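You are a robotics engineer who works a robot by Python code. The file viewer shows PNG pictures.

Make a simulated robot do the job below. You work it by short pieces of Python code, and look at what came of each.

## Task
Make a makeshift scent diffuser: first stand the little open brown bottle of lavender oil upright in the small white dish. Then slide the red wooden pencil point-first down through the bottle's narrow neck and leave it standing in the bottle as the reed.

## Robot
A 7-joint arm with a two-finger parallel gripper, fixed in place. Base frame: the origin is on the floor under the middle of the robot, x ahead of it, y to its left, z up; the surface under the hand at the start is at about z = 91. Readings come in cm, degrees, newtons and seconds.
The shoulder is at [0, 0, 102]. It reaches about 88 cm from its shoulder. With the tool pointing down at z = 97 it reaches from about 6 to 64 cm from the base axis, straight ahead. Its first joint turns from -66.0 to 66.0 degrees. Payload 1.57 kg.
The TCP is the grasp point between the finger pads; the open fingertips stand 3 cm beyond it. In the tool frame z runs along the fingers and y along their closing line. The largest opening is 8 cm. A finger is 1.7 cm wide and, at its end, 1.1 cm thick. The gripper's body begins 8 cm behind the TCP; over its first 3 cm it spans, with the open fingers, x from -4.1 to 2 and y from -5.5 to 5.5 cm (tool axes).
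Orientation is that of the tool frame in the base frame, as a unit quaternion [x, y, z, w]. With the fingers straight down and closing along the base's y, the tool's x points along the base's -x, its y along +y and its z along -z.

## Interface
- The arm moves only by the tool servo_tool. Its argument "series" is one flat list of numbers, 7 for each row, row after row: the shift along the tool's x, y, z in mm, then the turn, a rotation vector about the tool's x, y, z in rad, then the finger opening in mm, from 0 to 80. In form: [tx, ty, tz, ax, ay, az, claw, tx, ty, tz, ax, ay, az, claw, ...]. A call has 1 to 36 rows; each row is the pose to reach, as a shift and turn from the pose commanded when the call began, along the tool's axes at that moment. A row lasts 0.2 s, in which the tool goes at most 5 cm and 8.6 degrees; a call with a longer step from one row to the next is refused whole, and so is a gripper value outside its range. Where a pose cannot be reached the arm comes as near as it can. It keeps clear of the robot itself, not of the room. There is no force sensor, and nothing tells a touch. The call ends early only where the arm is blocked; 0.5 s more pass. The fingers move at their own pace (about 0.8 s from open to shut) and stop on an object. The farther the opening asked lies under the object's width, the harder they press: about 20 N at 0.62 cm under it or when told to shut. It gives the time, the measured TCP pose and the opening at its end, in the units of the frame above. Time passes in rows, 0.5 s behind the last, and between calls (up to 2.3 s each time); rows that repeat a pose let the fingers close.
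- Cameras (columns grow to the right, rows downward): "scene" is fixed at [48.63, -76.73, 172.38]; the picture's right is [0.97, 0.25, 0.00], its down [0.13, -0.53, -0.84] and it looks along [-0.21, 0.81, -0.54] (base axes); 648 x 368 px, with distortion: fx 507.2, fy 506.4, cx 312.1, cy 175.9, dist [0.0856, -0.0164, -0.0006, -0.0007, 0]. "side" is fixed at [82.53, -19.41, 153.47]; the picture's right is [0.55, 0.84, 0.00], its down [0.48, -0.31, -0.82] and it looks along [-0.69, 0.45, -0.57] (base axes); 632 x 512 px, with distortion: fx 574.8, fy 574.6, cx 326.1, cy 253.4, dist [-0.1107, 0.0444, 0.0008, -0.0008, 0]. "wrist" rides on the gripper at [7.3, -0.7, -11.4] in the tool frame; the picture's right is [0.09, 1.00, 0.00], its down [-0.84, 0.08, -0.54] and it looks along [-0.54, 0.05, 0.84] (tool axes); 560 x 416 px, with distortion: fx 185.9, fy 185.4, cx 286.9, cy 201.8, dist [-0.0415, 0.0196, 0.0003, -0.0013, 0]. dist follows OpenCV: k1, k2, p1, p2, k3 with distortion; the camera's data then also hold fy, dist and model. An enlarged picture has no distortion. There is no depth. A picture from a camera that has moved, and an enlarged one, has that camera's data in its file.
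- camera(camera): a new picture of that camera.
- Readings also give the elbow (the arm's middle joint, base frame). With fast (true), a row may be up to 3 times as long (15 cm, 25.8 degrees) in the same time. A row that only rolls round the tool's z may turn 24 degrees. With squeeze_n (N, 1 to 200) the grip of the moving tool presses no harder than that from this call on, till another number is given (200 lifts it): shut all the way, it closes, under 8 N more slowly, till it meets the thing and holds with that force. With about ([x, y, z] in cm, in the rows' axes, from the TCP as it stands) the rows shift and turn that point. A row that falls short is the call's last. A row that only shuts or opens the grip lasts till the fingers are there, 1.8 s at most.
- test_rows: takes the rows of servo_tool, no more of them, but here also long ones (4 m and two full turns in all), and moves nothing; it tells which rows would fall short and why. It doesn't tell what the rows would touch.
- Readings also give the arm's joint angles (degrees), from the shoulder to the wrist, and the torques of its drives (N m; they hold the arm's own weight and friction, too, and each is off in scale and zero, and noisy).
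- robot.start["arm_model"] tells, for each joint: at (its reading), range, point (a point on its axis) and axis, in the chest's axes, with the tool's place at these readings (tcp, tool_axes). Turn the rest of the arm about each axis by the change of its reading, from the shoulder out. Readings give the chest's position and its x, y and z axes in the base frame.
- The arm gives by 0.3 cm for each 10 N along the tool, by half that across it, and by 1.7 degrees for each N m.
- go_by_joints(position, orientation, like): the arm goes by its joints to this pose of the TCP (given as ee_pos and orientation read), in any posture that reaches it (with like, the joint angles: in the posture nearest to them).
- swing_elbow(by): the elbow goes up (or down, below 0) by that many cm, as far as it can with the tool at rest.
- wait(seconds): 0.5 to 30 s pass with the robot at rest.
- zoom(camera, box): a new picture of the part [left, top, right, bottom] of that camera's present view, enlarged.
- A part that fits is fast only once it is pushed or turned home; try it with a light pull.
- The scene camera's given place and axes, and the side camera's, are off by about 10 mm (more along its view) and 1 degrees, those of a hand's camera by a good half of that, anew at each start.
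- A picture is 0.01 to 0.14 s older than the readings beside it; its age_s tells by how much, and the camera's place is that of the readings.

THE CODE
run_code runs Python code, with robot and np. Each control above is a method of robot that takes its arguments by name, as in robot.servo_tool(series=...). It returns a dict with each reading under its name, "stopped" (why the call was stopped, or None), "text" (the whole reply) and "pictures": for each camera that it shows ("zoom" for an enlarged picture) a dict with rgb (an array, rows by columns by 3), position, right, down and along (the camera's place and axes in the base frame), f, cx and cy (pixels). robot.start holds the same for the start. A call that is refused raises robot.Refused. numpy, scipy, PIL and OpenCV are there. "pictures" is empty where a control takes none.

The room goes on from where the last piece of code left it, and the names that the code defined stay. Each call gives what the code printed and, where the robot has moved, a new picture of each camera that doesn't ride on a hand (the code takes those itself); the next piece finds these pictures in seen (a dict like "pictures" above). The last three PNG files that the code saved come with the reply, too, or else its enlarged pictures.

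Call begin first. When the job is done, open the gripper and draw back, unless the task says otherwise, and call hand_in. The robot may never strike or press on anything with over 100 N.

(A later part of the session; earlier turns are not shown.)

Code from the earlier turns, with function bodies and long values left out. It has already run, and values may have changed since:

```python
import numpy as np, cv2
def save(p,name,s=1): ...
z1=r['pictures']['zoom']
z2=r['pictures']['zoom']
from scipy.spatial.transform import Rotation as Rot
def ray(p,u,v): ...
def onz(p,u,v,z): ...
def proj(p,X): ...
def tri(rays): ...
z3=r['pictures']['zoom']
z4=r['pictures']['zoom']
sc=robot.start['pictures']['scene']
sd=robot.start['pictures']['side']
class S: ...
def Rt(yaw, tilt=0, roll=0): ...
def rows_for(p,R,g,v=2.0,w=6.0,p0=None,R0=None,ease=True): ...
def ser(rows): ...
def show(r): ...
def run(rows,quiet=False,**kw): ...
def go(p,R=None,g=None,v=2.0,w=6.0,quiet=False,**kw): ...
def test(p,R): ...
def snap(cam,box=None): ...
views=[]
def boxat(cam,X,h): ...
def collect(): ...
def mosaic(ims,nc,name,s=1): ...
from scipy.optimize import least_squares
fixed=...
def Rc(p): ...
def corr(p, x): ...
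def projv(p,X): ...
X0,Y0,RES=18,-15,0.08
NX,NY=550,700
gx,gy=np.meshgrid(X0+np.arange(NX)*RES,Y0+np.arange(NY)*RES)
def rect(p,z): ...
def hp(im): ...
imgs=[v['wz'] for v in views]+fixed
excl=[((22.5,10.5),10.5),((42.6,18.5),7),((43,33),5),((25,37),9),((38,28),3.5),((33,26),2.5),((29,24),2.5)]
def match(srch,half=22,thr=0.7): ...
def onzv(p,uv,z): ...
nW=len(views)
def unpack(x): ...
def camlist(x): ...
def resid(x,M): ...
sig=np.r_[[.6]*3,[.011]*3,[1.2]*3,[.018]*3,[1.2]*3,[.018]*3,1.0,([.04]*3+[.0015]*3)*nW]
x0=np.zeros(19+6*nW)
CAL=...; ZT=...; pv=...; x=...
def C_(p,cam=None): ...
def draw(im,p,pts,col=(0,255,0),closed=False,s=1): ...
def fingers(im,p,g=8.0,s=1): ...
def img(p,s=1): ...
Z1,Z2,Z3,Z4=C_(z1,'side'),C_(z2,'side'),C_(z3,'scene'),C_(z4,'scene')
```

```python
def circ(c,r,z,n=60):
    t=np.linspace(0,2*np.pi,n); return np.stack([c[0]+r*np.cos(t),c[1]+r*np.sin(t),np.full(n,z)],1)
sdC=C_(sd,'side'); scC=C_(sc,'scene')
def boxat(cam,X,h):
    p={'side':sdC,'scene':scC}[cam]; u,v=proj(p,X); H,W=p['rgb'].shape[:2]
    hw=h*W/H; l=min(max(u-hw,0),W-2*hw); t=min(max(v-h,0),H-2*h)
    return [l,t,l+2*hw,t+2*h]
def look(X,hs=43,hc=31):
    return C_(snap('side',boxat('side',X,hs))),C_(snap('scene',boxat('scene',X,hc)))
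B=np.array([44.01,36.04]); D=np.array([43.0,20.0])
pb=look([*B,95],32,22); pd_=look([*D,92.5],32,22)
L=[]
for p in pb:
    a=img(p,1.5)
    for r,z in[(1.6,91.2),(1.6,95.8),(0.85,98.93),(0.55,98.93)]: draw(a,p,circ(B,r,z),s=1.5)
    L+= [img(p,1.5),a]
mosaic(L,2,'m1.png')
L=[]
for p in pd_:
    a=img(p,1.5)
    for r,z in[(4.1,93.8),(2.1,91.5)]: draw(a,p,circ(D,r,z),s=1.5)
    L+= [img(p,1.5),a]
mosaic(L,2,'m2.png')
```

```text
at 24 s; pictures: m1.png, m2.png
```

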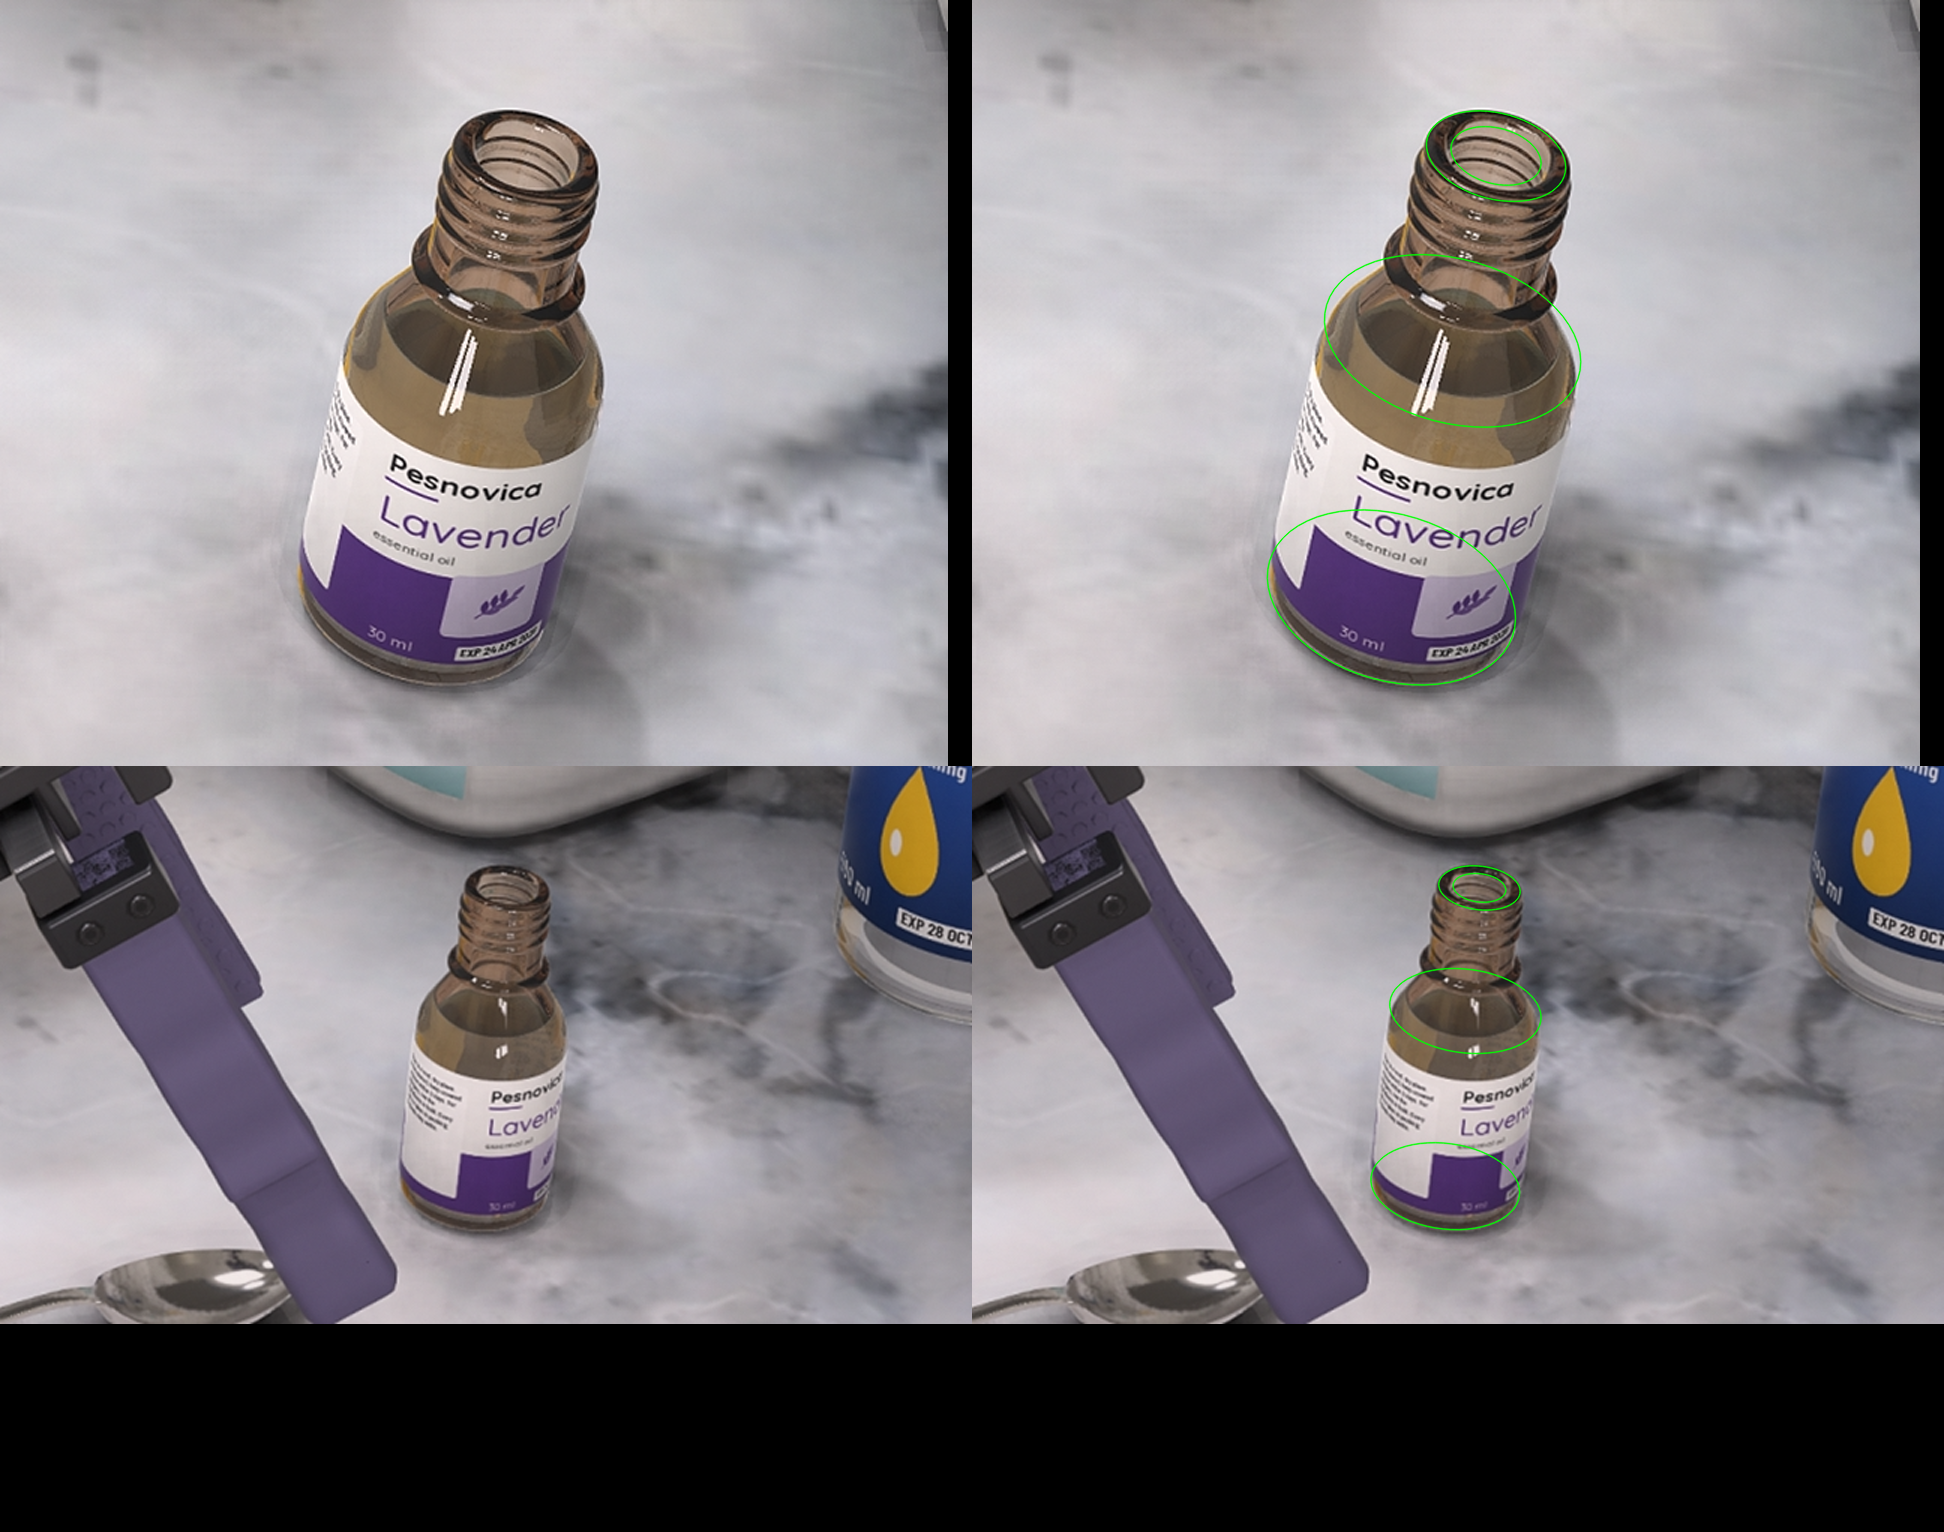

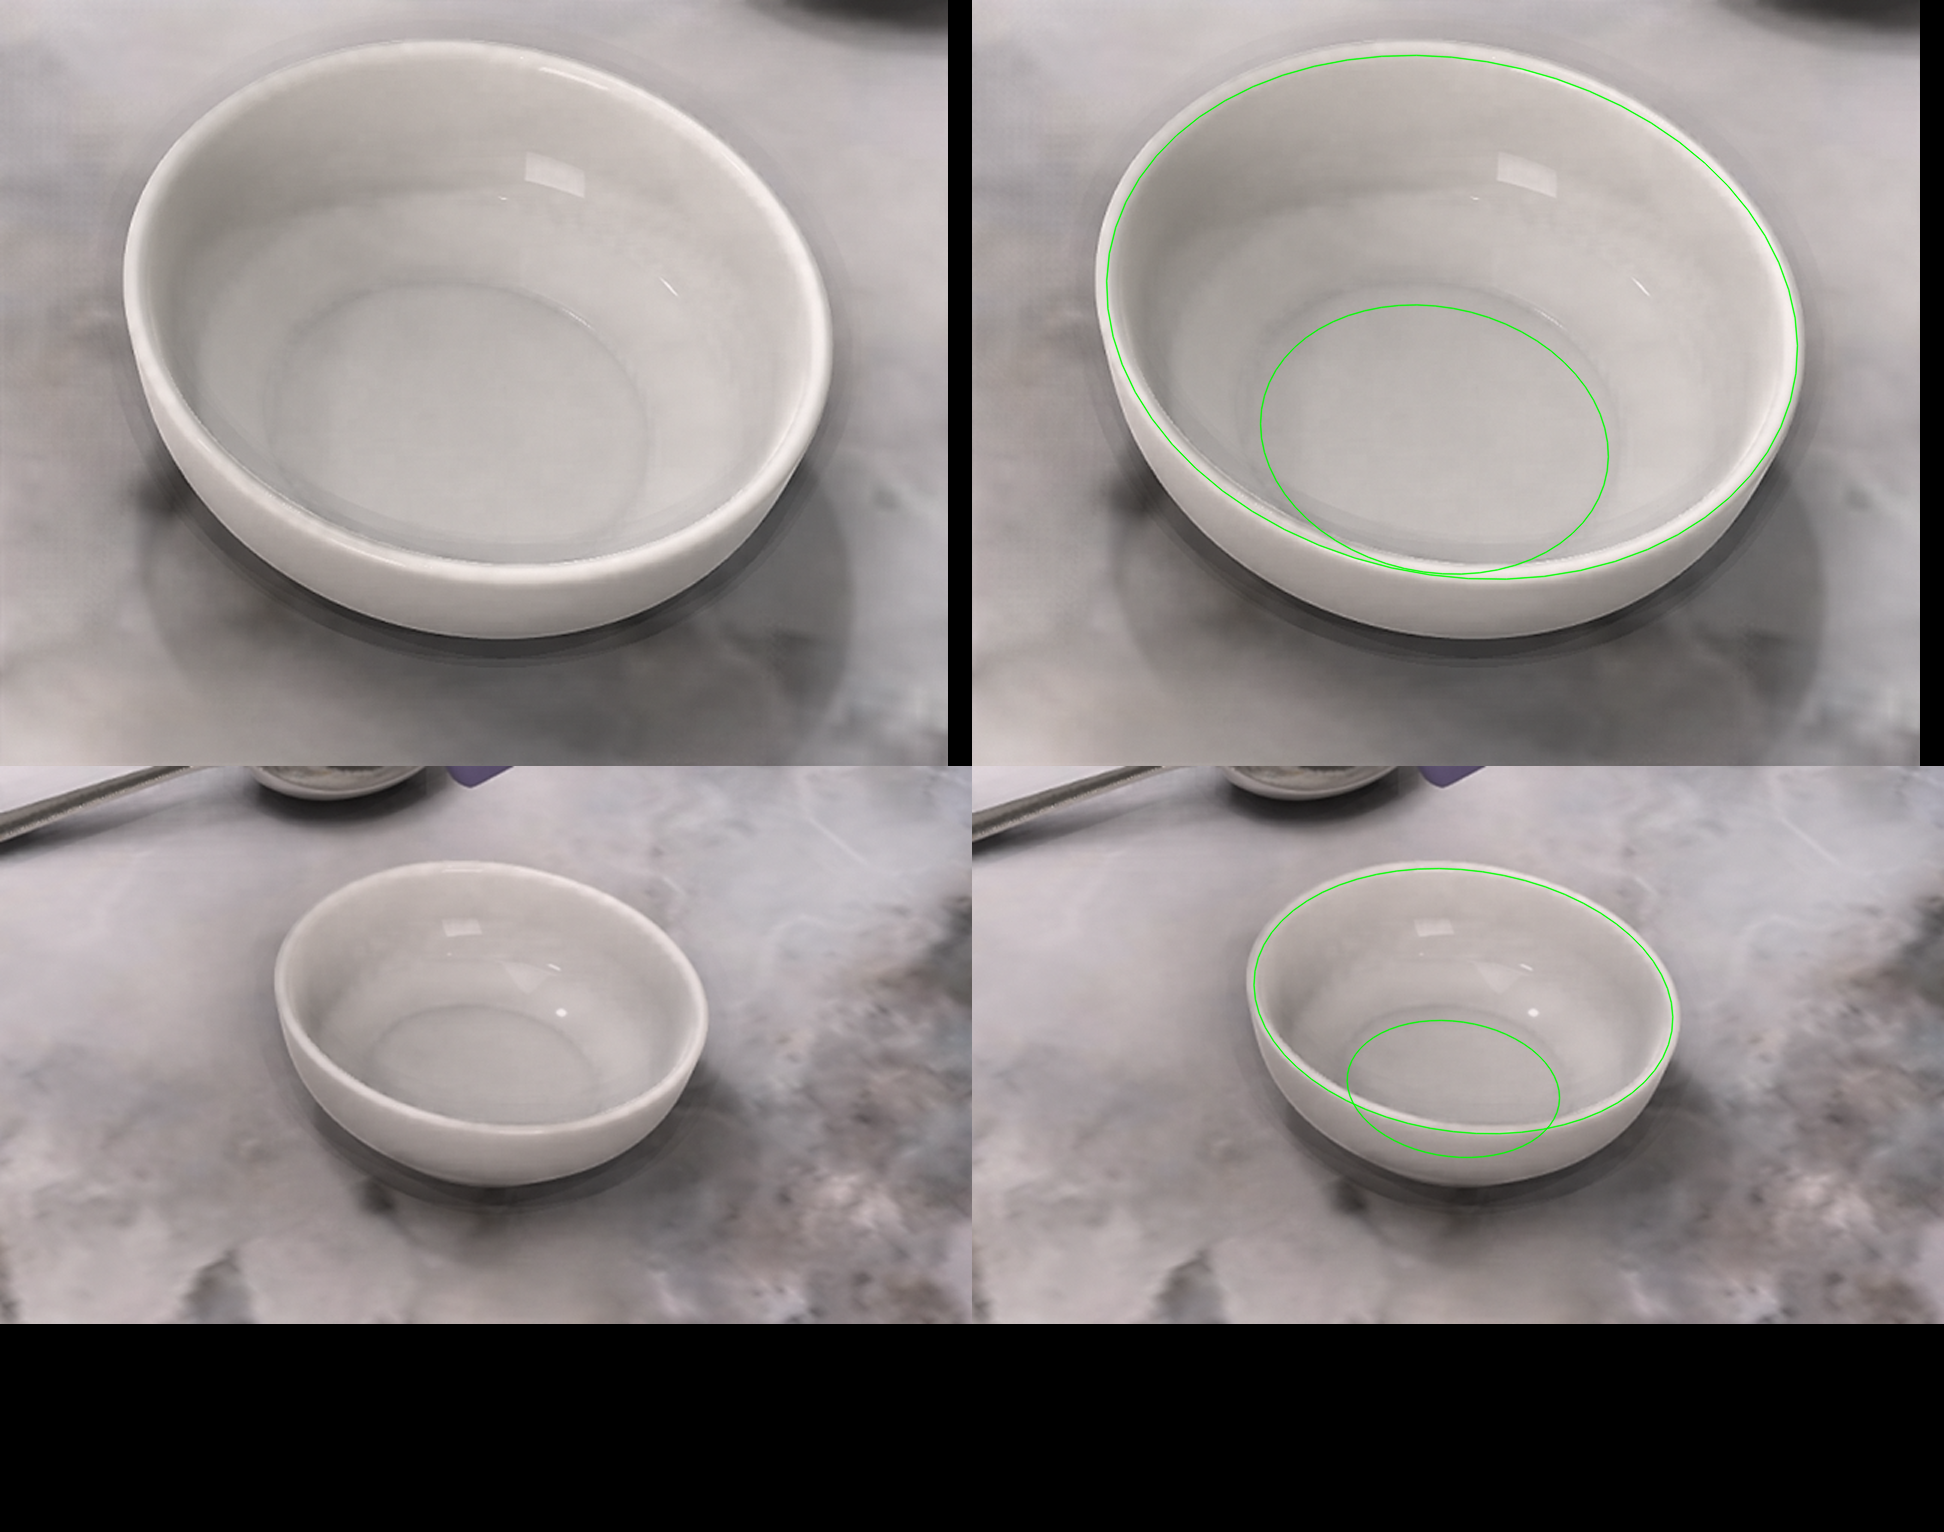

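```python
def un(pts,s=1.5,oy=0): return [((u+.5)/s-.5,(v-oy+.5)/s-.5) for u,v in pts]
def fitcirc(obs,x0,fix=None):
    def f(x):
        c=x[:2] if fix is None else fix
        return [np.linalg.norm(onz(p,u,v,x[3])[:2]-c)-x[2] for p,pts in obs for u,v in pts]
    r=least_squares(f,x0); return r.x,r.fun
print('floor',fitcirc([(pd_[0],un([(440,282),(270,400),(650,430),(560,308),(330,310),(630,520)])),(pd_[1],un([(475,1005),(372,1060),(595,1080)],oy=766))],[43,20,2.2,91.6]))
print('floor, centred',fitcirc([(pd_[0],un([(440,282),(270,400),(650,430),(560,308),(330,310),(630,520)])),(pd_[1],un([(475,1005),(372,1060),(595,1080)],oy=766))],[43,20,2.2,91.6],D))
for nm,ps,pd in [('spout',(353,166),(478,229)),('beakertop',(332,157),(442,224)),('funneltop',(264,178),(325,212)),('lidknob',(293,241),(286,312)),('jugcap',(395,93),(601,160)),('cabcorner',(440,47),(478,22))]:
    print(nm,tri([ray(scC,*ps),ray(sdC,*pd)]))
a=onz(scC,648,320,91);b=onz(scC,480,211,91);n=np.cross(b-a,[0,0,1]);n/=np.linalg.norm(n)
o,d=ray(scC,555,24);X=o+d*((a-o)@n)/(d@n);print('cab',n,X,onz(scC,440,47,X[2])@n)
go([42,26,105],Rt(50),g=56,v=2.5)
go([*B,104],Rt(50),v=2)
w=C_(snap('wrist',[140,100,420,308])); a=img(w,2)
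for r,z in[(1.6,91.2),(1.6,95.3),(0.85,98.93),(0.55,98.93)]: draw(a,w,circ(B,r,z),s=2)
save(a,'w.png')
```

```text
floor (array([43.03, 19.96,  2.29, 91.77]), array([-0.02,  0.04, -0.02,  0.05,  0.02,  0.06,  0.01, -0.07, -0.06]))
floor, centred (array([  43.  , -495.86,    2.29,   91.72]), array([-0.02,  0.05, -0.03,  0.04,  0.02,  0.06,  0.02, -0.09, -0.03]))
spout (array([ 31.56,  42.91, 103.74]), [2.0382044249433706, 2.038204424943358])
beakertop (array([ 26.28,  40.47, 104.93]), [0.0677027923398612, 0.06770279233987465])
funneltop (array([ 10.91,  27.47, 103.52]), [0.11177228584669194, 0.11177228584668401])
lidknob (array([22.81, 12.67, 96.36]), [0.01935136092516143, 0.019351360925138634])
jugcap (array([ 40.39,  58.32, 118.07]), [0.030938772317835428, 0.03093877231788545])
cabcorner (array([ 50.13,  16.17, 144.49]), [0.09411161147641445, 0.09411161147637367])
cab [ 0.71  0.71 -0.  ] [ 73.    39.97 143.95] 48.44580653614372
t 26.8 pos [42.05, 25.95, 105.09] cmd [ 42.  26. 105.] rot err [ 0.05 -0.1  -0.1 ] grip 5.6 q [-31.6, 24.2, 11.3, 70.1, -0.1, 74.3, -18.3] tau [0.04, -8.12, -7.85, -5.28, 0.06, -0.02, 0.04] elbow [17.15, 10.73, 132.22] stopped None
t 28.9 pos [43.98, 36.02, 104.07] cmd [ 44.01  36.04 104.  ] rot err [ 0.15 -0.31 -0.2 ] grip 5.6 q [-39.3, 41.5, 4.9, 50.0, -0.1, 83.4, -10.5] tau [0.22, -10.06, -8.56, -5.36, 0.05, -0.01, -0.07] elbow [21.33, 17.46, 126.67] stopped None
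at 29 s; pictures: scene, side, w.png
```

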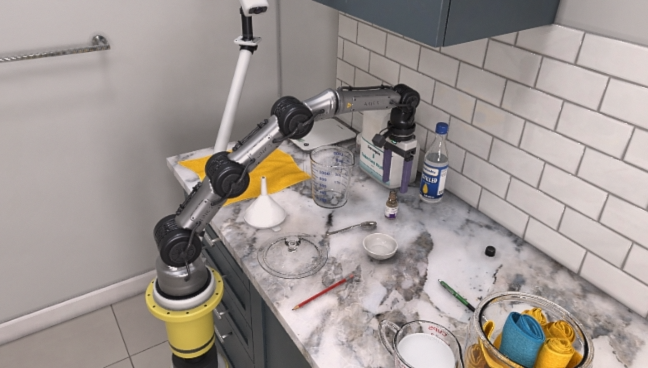

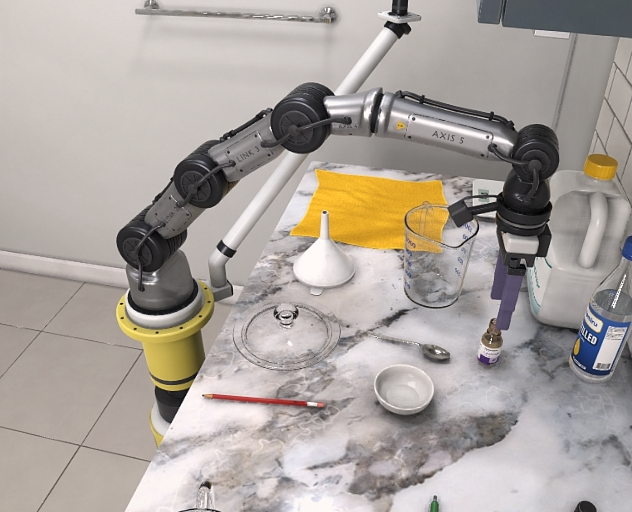

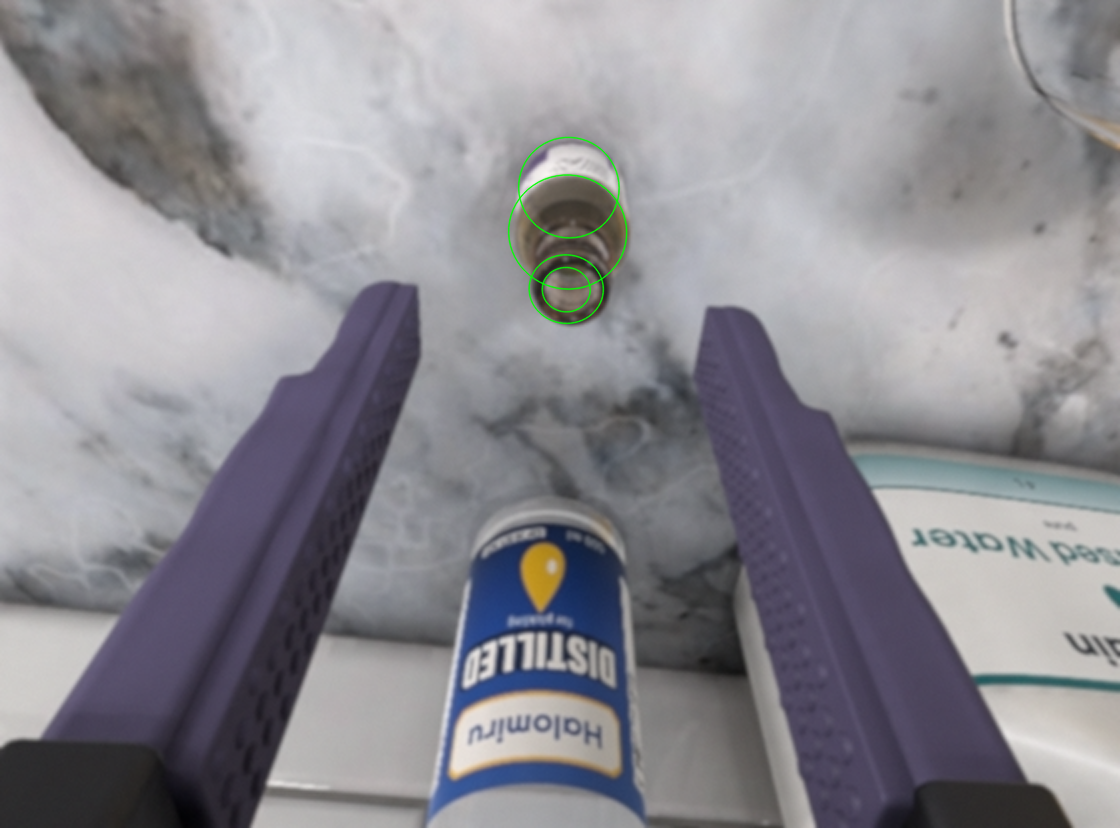

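```python
go([*B,96.3],v=1.5)
pp=look([*B,96],43,31)
w=C_(snap('wrist',[180,140,380,288]))
mosaic([*pp,w],3,'m1.png')
```

```text
t 30.8 pos [43.97, 35.91, 96.22] cmd [44.01 36.04 96.3 ] rot err [ 0.1  -0.21 -0.2 ] grip 5.6 q [-39.2, 40.9, 11.1, 56.9, 0.0, 71.0, -10.6] tau [-0.26, -9.96, -8.78, -5.24, -0.03, -0.02, -0.01] elbow [22.02, 18.09, 125.06] stopped None
at 31 s; pictures: scene, side, m1.png
```

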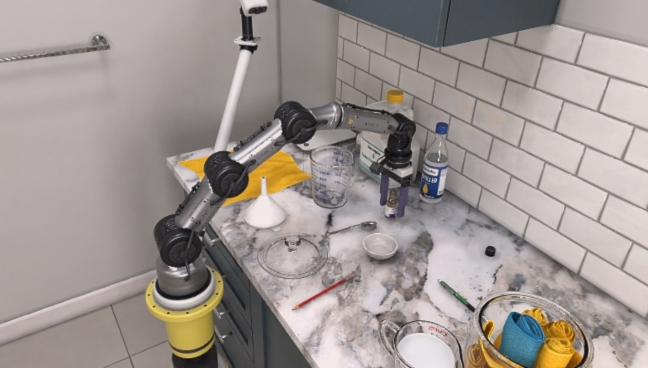

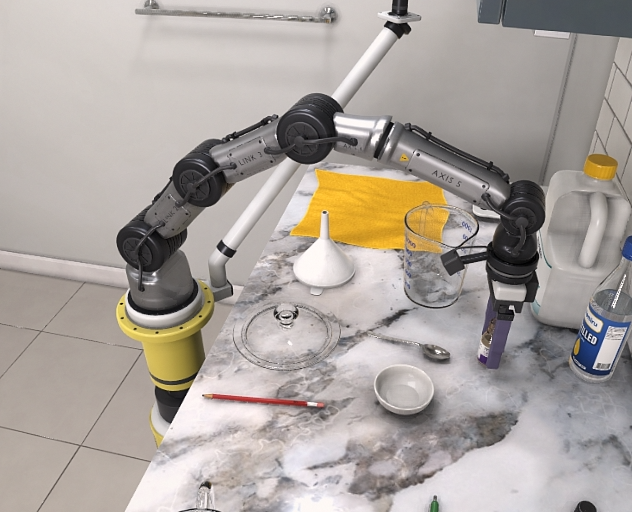

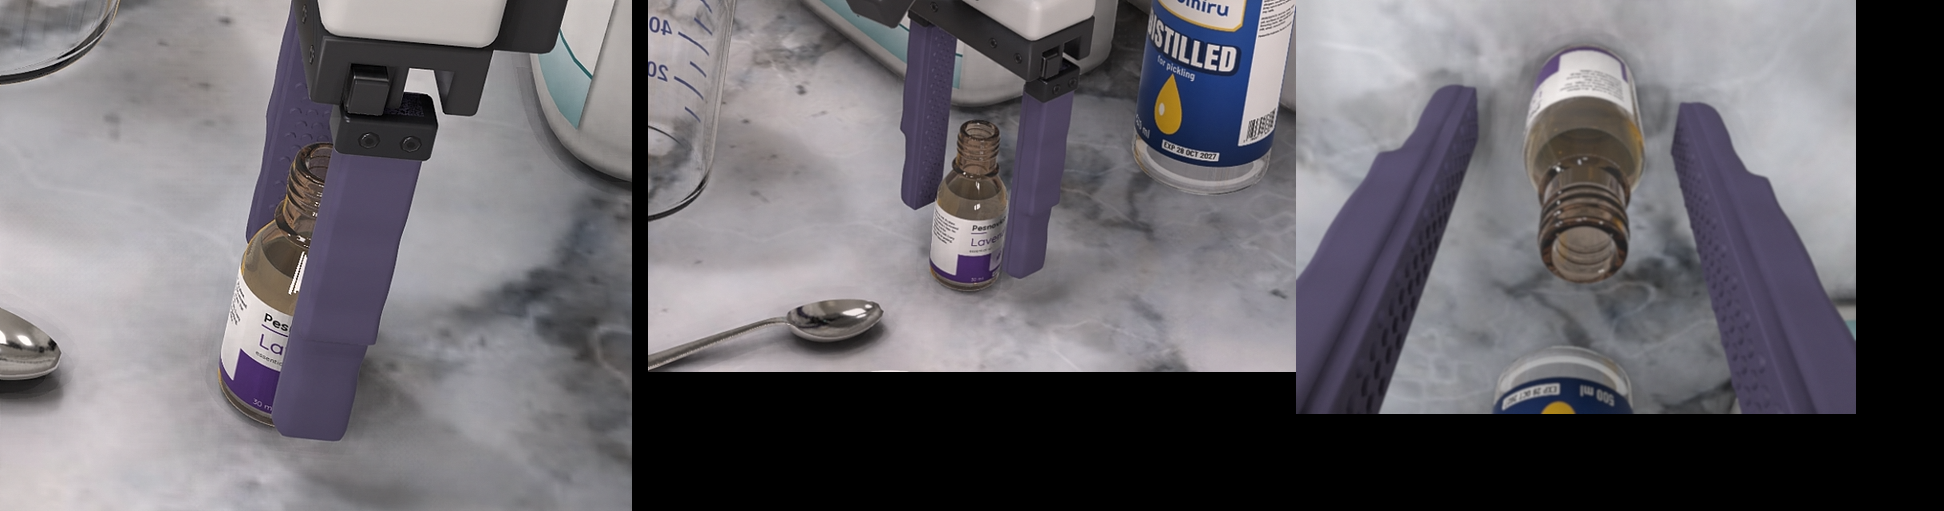

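```python
go(S.p+S.R.apply([0,0.14,0]))
def hold(g,n,**kw): return run([(S.p,S.R,g)]*n,**kw)
run([(S.p,S.R,g) for g in (50,45,41,38,36)],squeeze_n=15)
hold(0,6,squeeze_n=15)
zg=S.last['ee_pos'][2]; pg=np.array(S.last['ee_pos'])
wg=C_(snap('wrist',[180,140,380,288]))
go(S.p+[0,0,5.5],v=1.0)
pp=look([*B,100],43,31)
w=C_(snap('wrist',[180,140,380,288]))
mosaic([*pp,wg,w],2,'m1.png')
```

```text
t 31.3 pos [43.98, 36.03, 96.44] cmd [43.9  36.13 96.3 ] rot err [ 0.15 -0.31 -0.2 ] grip 5.6 q [-39.4, 40.7, 11.2, 57.1, 0.0, 70.8, -10.4] tau [-0.21, -9.36, -9.23, -5.77, -0.03, 0.1, 0.03] elbow [21.77, 18.07, 125.03] stopped None
t 32.9 pos [43.98, 36.03, 96.45] cmd [43.9  36.13 96.3 ] rot err [ 0.15 -0.31 -0.2 ] grip 3.81 q [-39.4, 40.7, 11.2, 57.1, -0.1, 70.8, -10.4] tau [-0.2, -9.78, -9.06, -5.51, 0.01, 0.04, -0.01] elbow [21.77, 18.07, 125.03] stopped None
t 34.7 pos [43.98, 36.03, 96.45] cmd [43.9  36.13 96.3 ] rot err [ 0.15 -0.31 -0.2 ] grip 3.12 q [-39.4, 40.7, 11.2, 57.1, -0.1, 70.8, -10.4] tau [-0.13, -9.65, -9.1, -5.47, 0.03, 0.07, 0.0] elbow [21.77, 18.07, 125.03] stopped None
t 36.9 pos [43.99, 36.01, 101.95] cmd [ 43.9   36.13 101.8 ] rot err [ 0.   0.  -0.2] grip 1.69 q [-39.3, 41.0, 6.8, 52.2, 0.1, 80.0, -10.5] tau [-0.07, -9.54, -9.35, -6.08, 0.07, 0.11, -0.06] elbow [21.27, 17.62, 126.35] stopped None
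at 37 s; pictures: scene, side, m1.png
```

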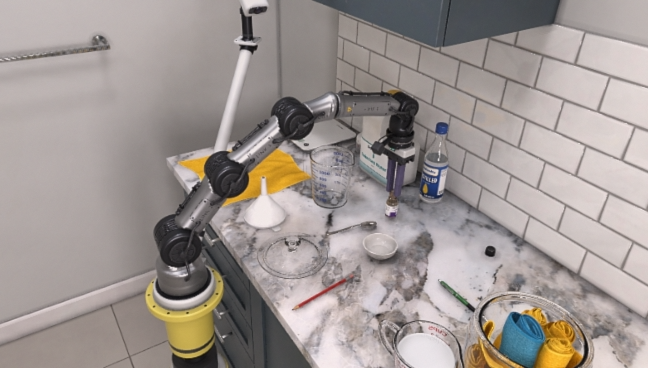

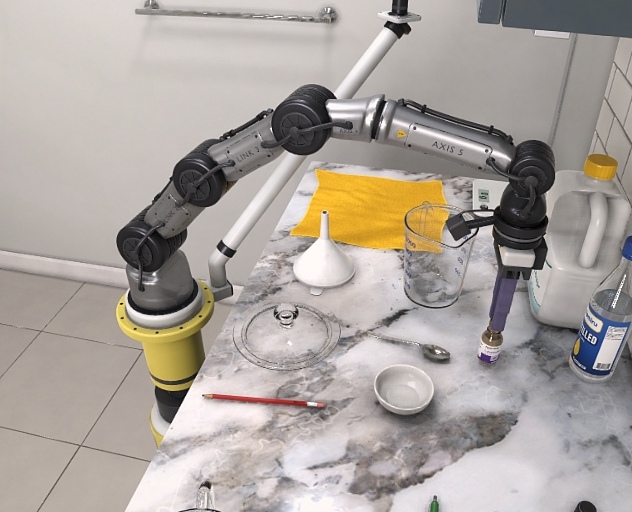

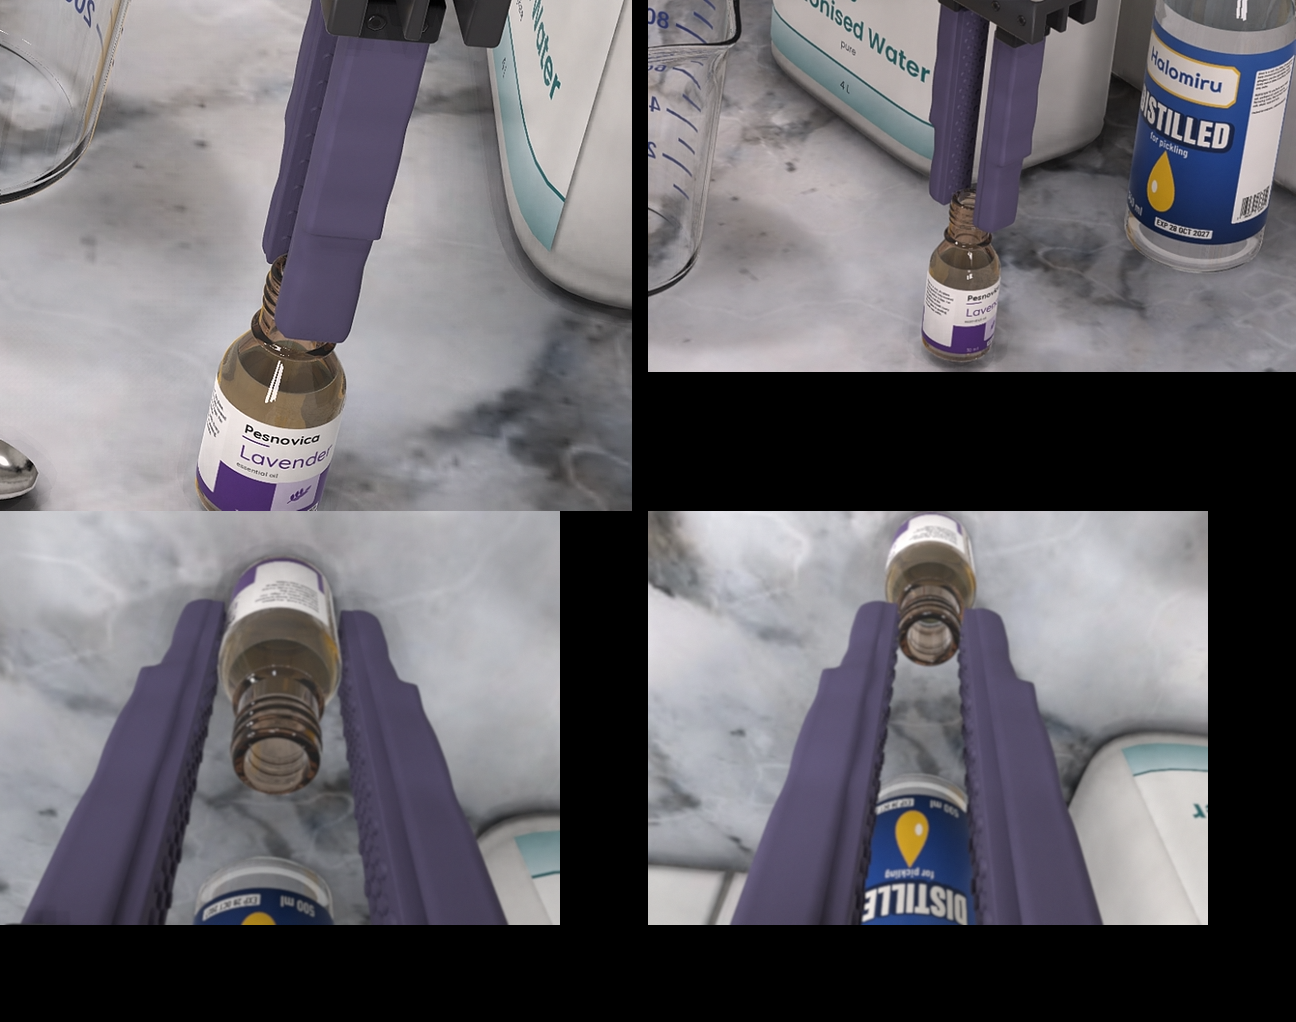

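```python
def botov(p,c,dz=0,s=1.5):
    a=img(p,s)
    for r,z in[(1.6,91.2),(1.6,95.3),(0.85,98.93),(0.55,98.93)]: draw(a,p,circ(c,r,z+dz),s=s)
    return a
pb2=look([*B,95],32,22)
L=[]
for p,q in zip(pb2,pb):
    a=botov(p,B); fingers(a,p,S.last['grip_width'],1.5); L+=[img(q,1.5),a]
mosaic(L,2,'m1.png')
r=robot.camera(camera='wrist'); print(r['text'])
```

```text
taken
at 37 s; pictures: m1.png
```

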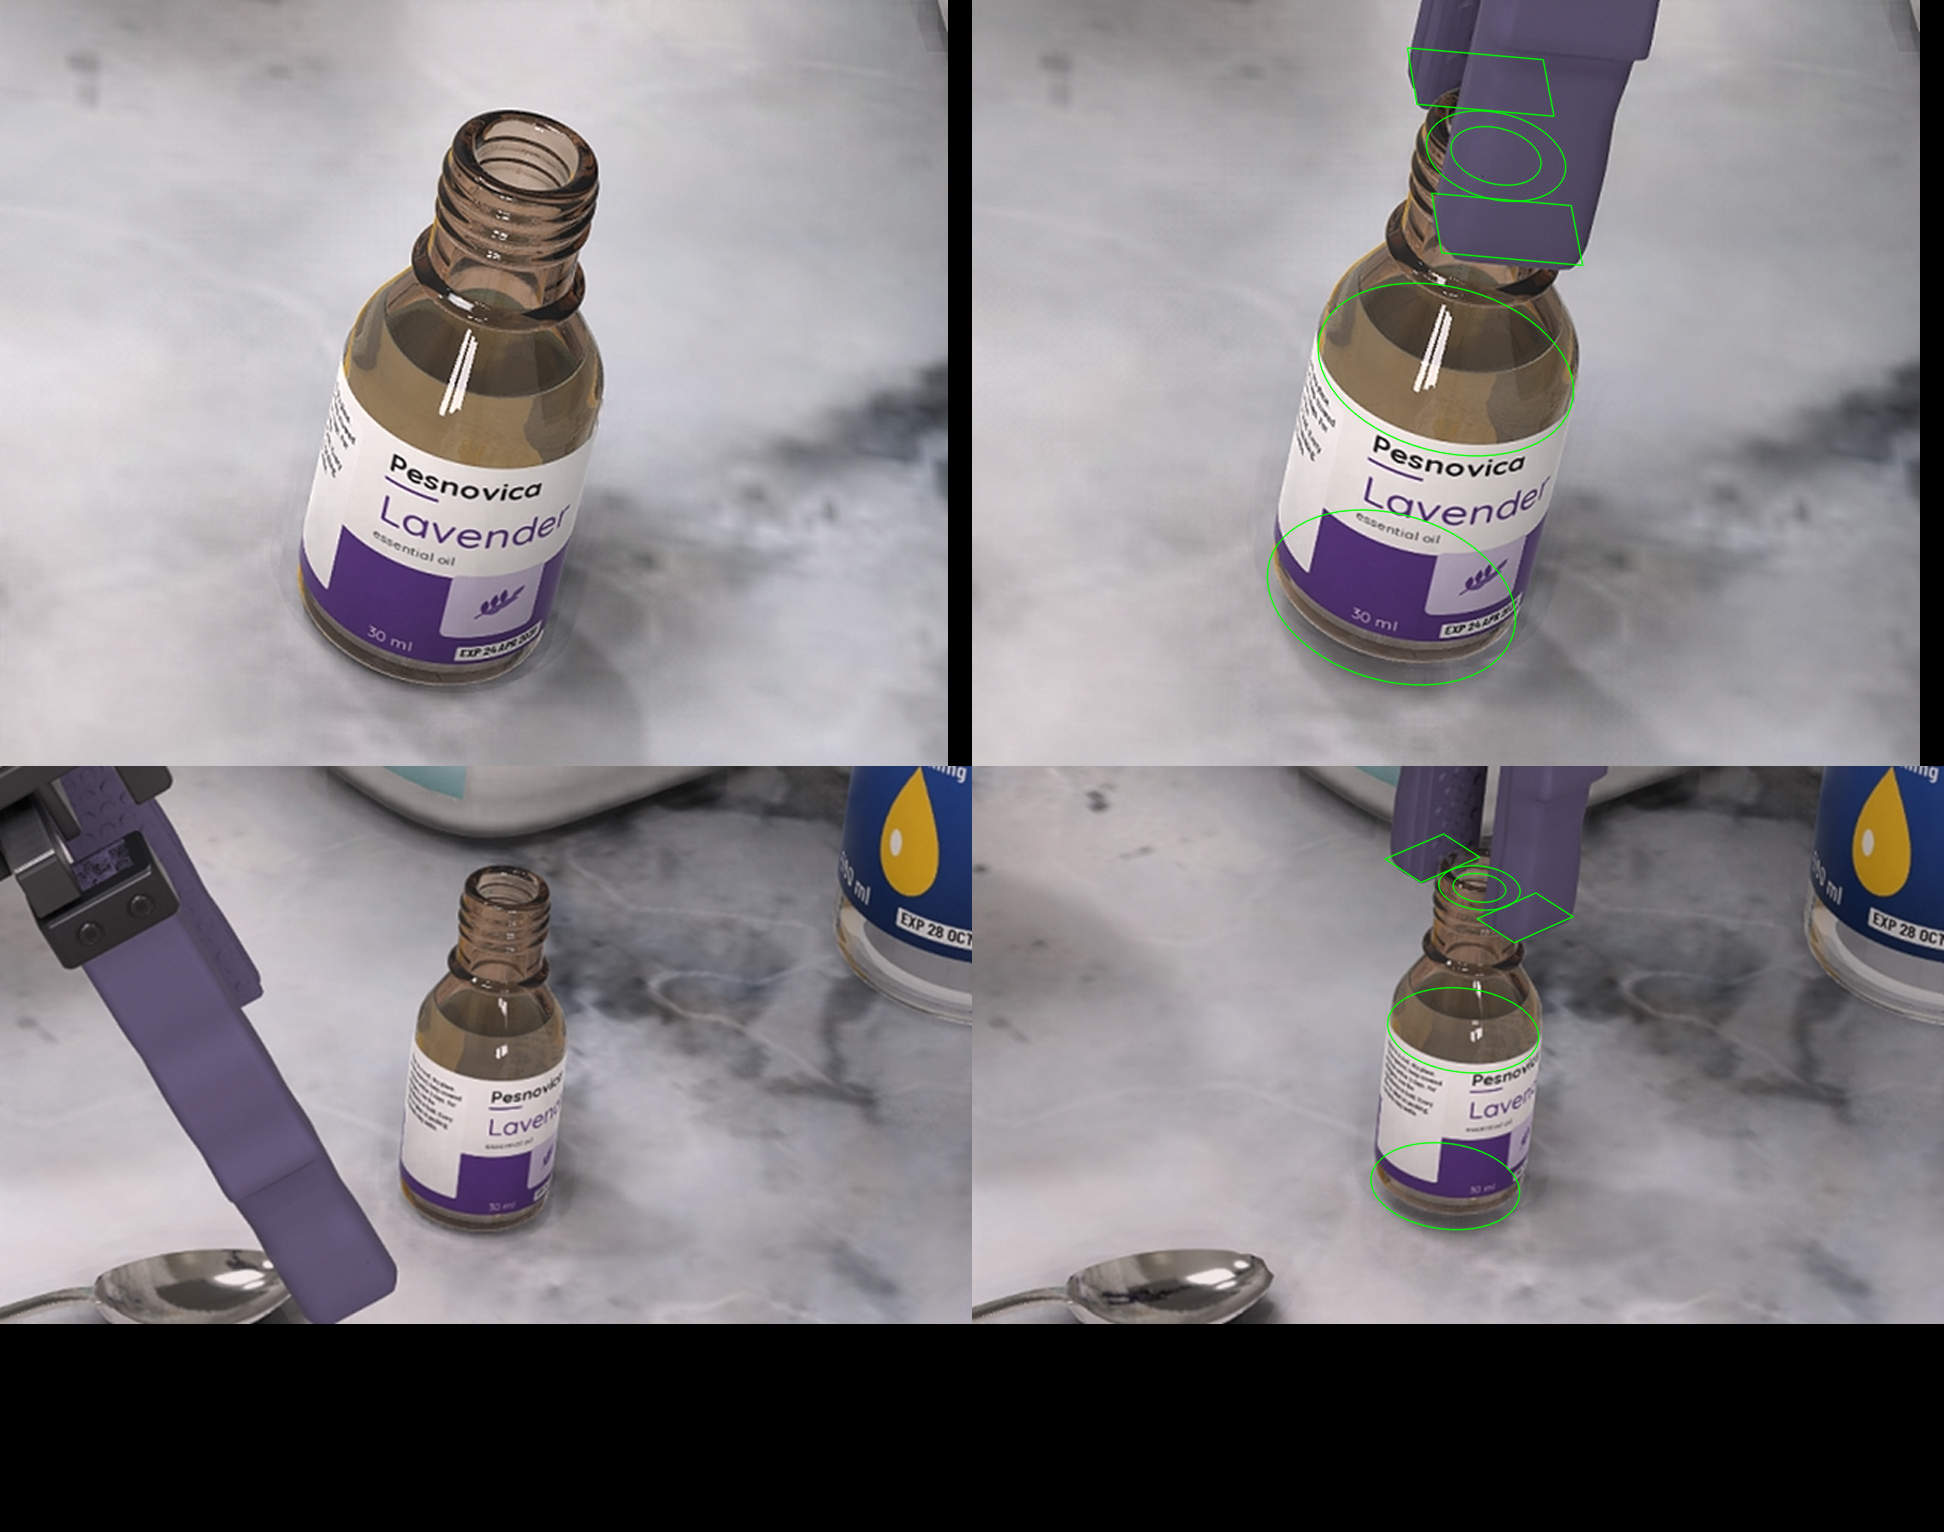

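```python
go(S.p+[0,0,-0.33],v=0.2)
pb2=look([*B,95],32,22)
L=[]
for p,q in zip(pb2,pb):
    a=botov(p,B); fingers(a,p,S.last['grip_width'],1.5); L+=[a]
mosaic(L,2,'m1.png')
```

```text
t 37.8 pos [43.97, 36.09, 101.49] cmd [ 43.9   36.13 101.47] rot err [ 0.1   0.05 -0.2 ] grip 1.69 q [-39.4, 41.0, 7.1, 52.5, 0.1, 79.4, -10.4] tau [0.38, -10.33, -9.04, -5.5, 0.01, 0.01, -0.05] elbow [21.51, 17.68, 126.09] stopped None
at 38 s; pictures: scene, side, m1.png
```

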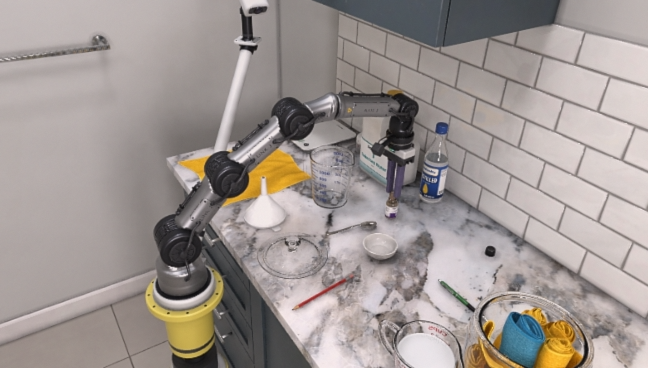

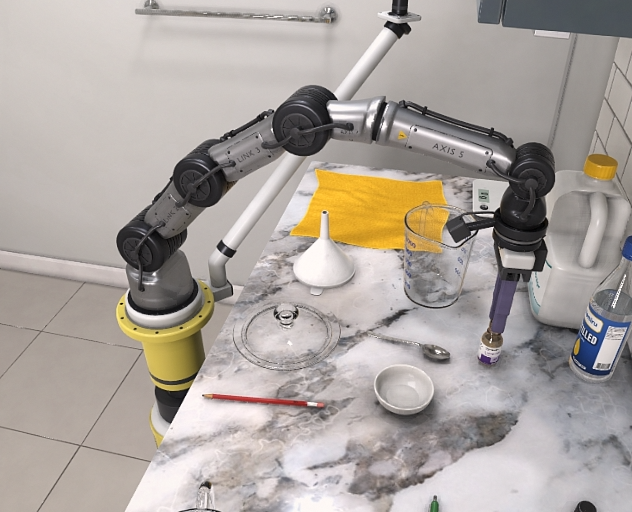

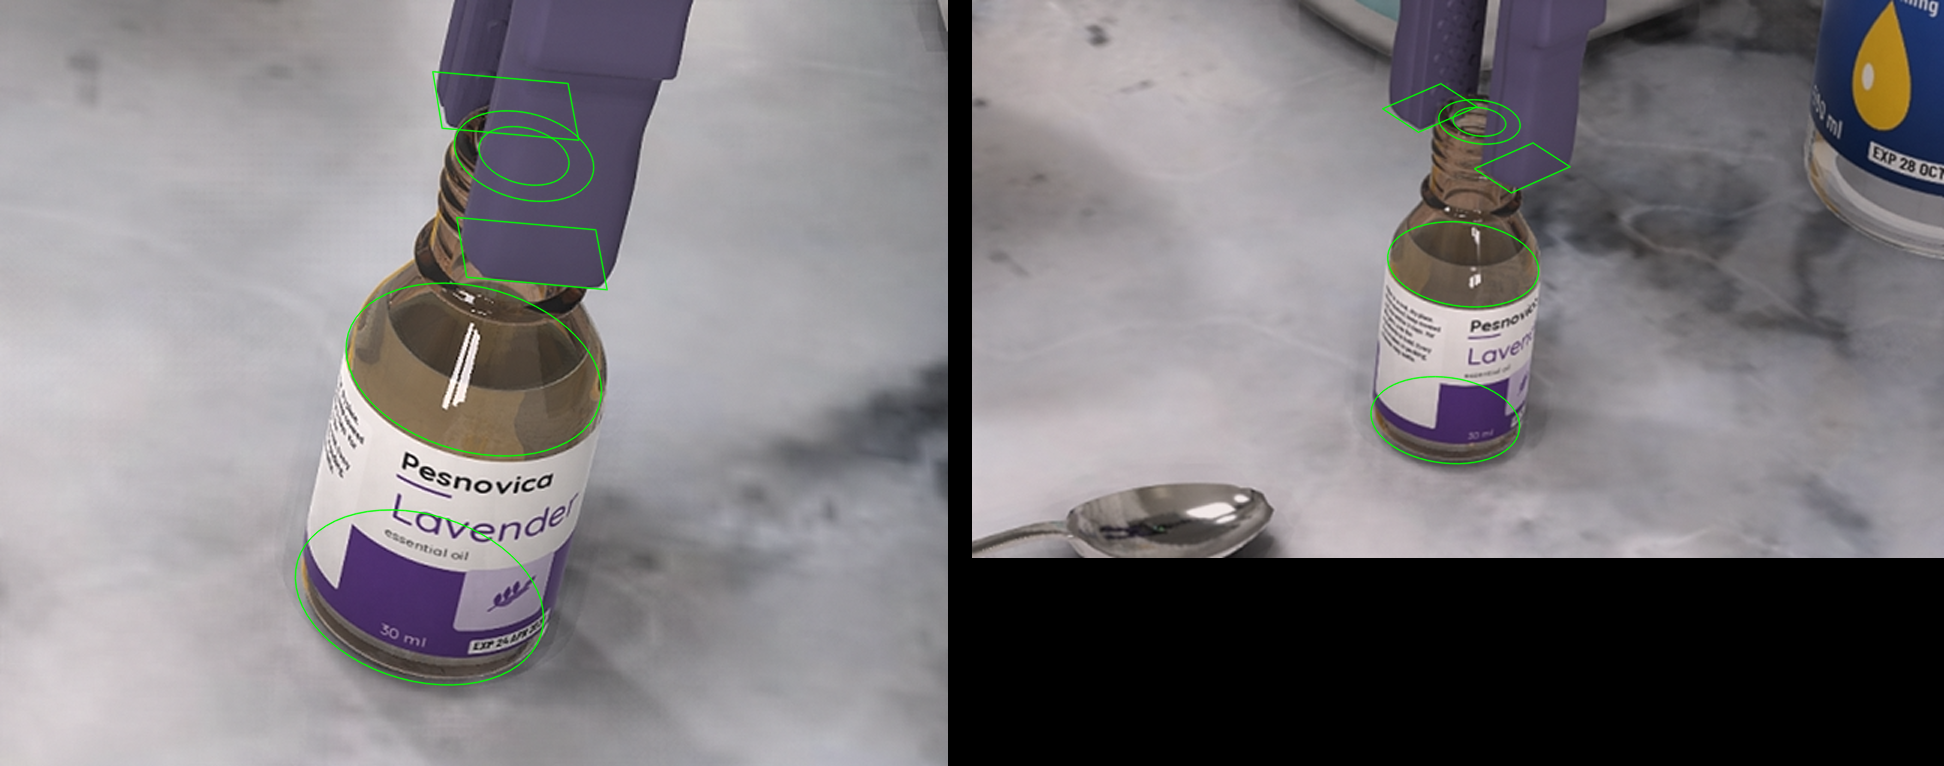

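```python
go(S.p+[0,0,-0.08],v=0.2)
hold(30,3); hold(50,3)
go([43.95,36.12,96.0],v=1.2)
wa=C_(snap('wrist',[180,140,380,288]))
hold(0,1,squeeze_n=200)
for i in range(3):
    r=robot.wait(seconds=0.7); print(r['clock'],r['grip_width'])
wb=C_(snap('wrist',[180,140,380,288]))
pp=look([*B,96],43,31)
mosaic([*pp,wa,wb],2,'m1.png')
```

```text
t 38.3 pos [43.98, 36.11, 101.43] cmd [ 43.9   36.13 101.39] rot err [ 0.1   0.05 -0.2 ] grip 1.69 q [-39.4, 41.0, 7.2, 52.6, 0.1, 79.2, -10.5] tau [-0.1, -9.87, -9.0, -5.59, 0.03, 0.0, -0.01] elbow [21.52, 17.41, 126.21] stopped None
t 39.3 pos [43.98, 36.11, 101.43] cmd [ 43.9   36.13 101.39] rot err [ 0.1   0.05 -0.2 ] grip 3.0 q [-39.4, 41.0, 7.2, 52.6, 0.1, 79.2, -10.5] tau [-0.15, -9.66, -8.87, -5.56, 0.0, 0.08, -0.01] elbow [21.52, 17.41, 126.21] stopped None
t 40.3 pos [43.98, 36.11, 101.43] cmd [ 43.9   36.13 101.39] rot err [ 0.1   0.05 -0.2 ] grip 5.01 q [-39.4, 41.0, 7.2, 52.6, 0.1, 79.2, -10.5] tau [-0.19, -9.73, -9.05, -5.59, 0.0, 0.03, 0.0] elbow [21.52, 17.41, 126.21] stopped None
t 42.0 pos [43.93, 36.08, 96.07] cmd [43.95 36.12 96.  ] rot err [ 0.1   0.05 -0.2 ] grip 5.01 q [-39.4, 40.9, 11.4, 57.0, 0.1, 70.7, -10.5] tau [-0.18, -9.7, -8.92, -5.31, 0.01, 0.0, 0.01] elbow [22.17, 18.01, 124.97] stopped None
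t 42.9 pos [43.95, 35.97, 95.98] cmd [43.95 36.12 96.  ] rot err [ 0.1   0.05 -0.2 ] grip 3.07 q [-39.4, 41.0, 11.4, 56.8, 0.1, 70.8, -10.5] tau [-0.26, -10.09, -8.75, -5.2, -0.01, 0.01, 0.04] elbow [22.17, 18.01, 124.97] stopped None
43.6 3.07
44.3 3.07
45.0 3.07
at 45 s; pictures: scene, side, m1.png
```

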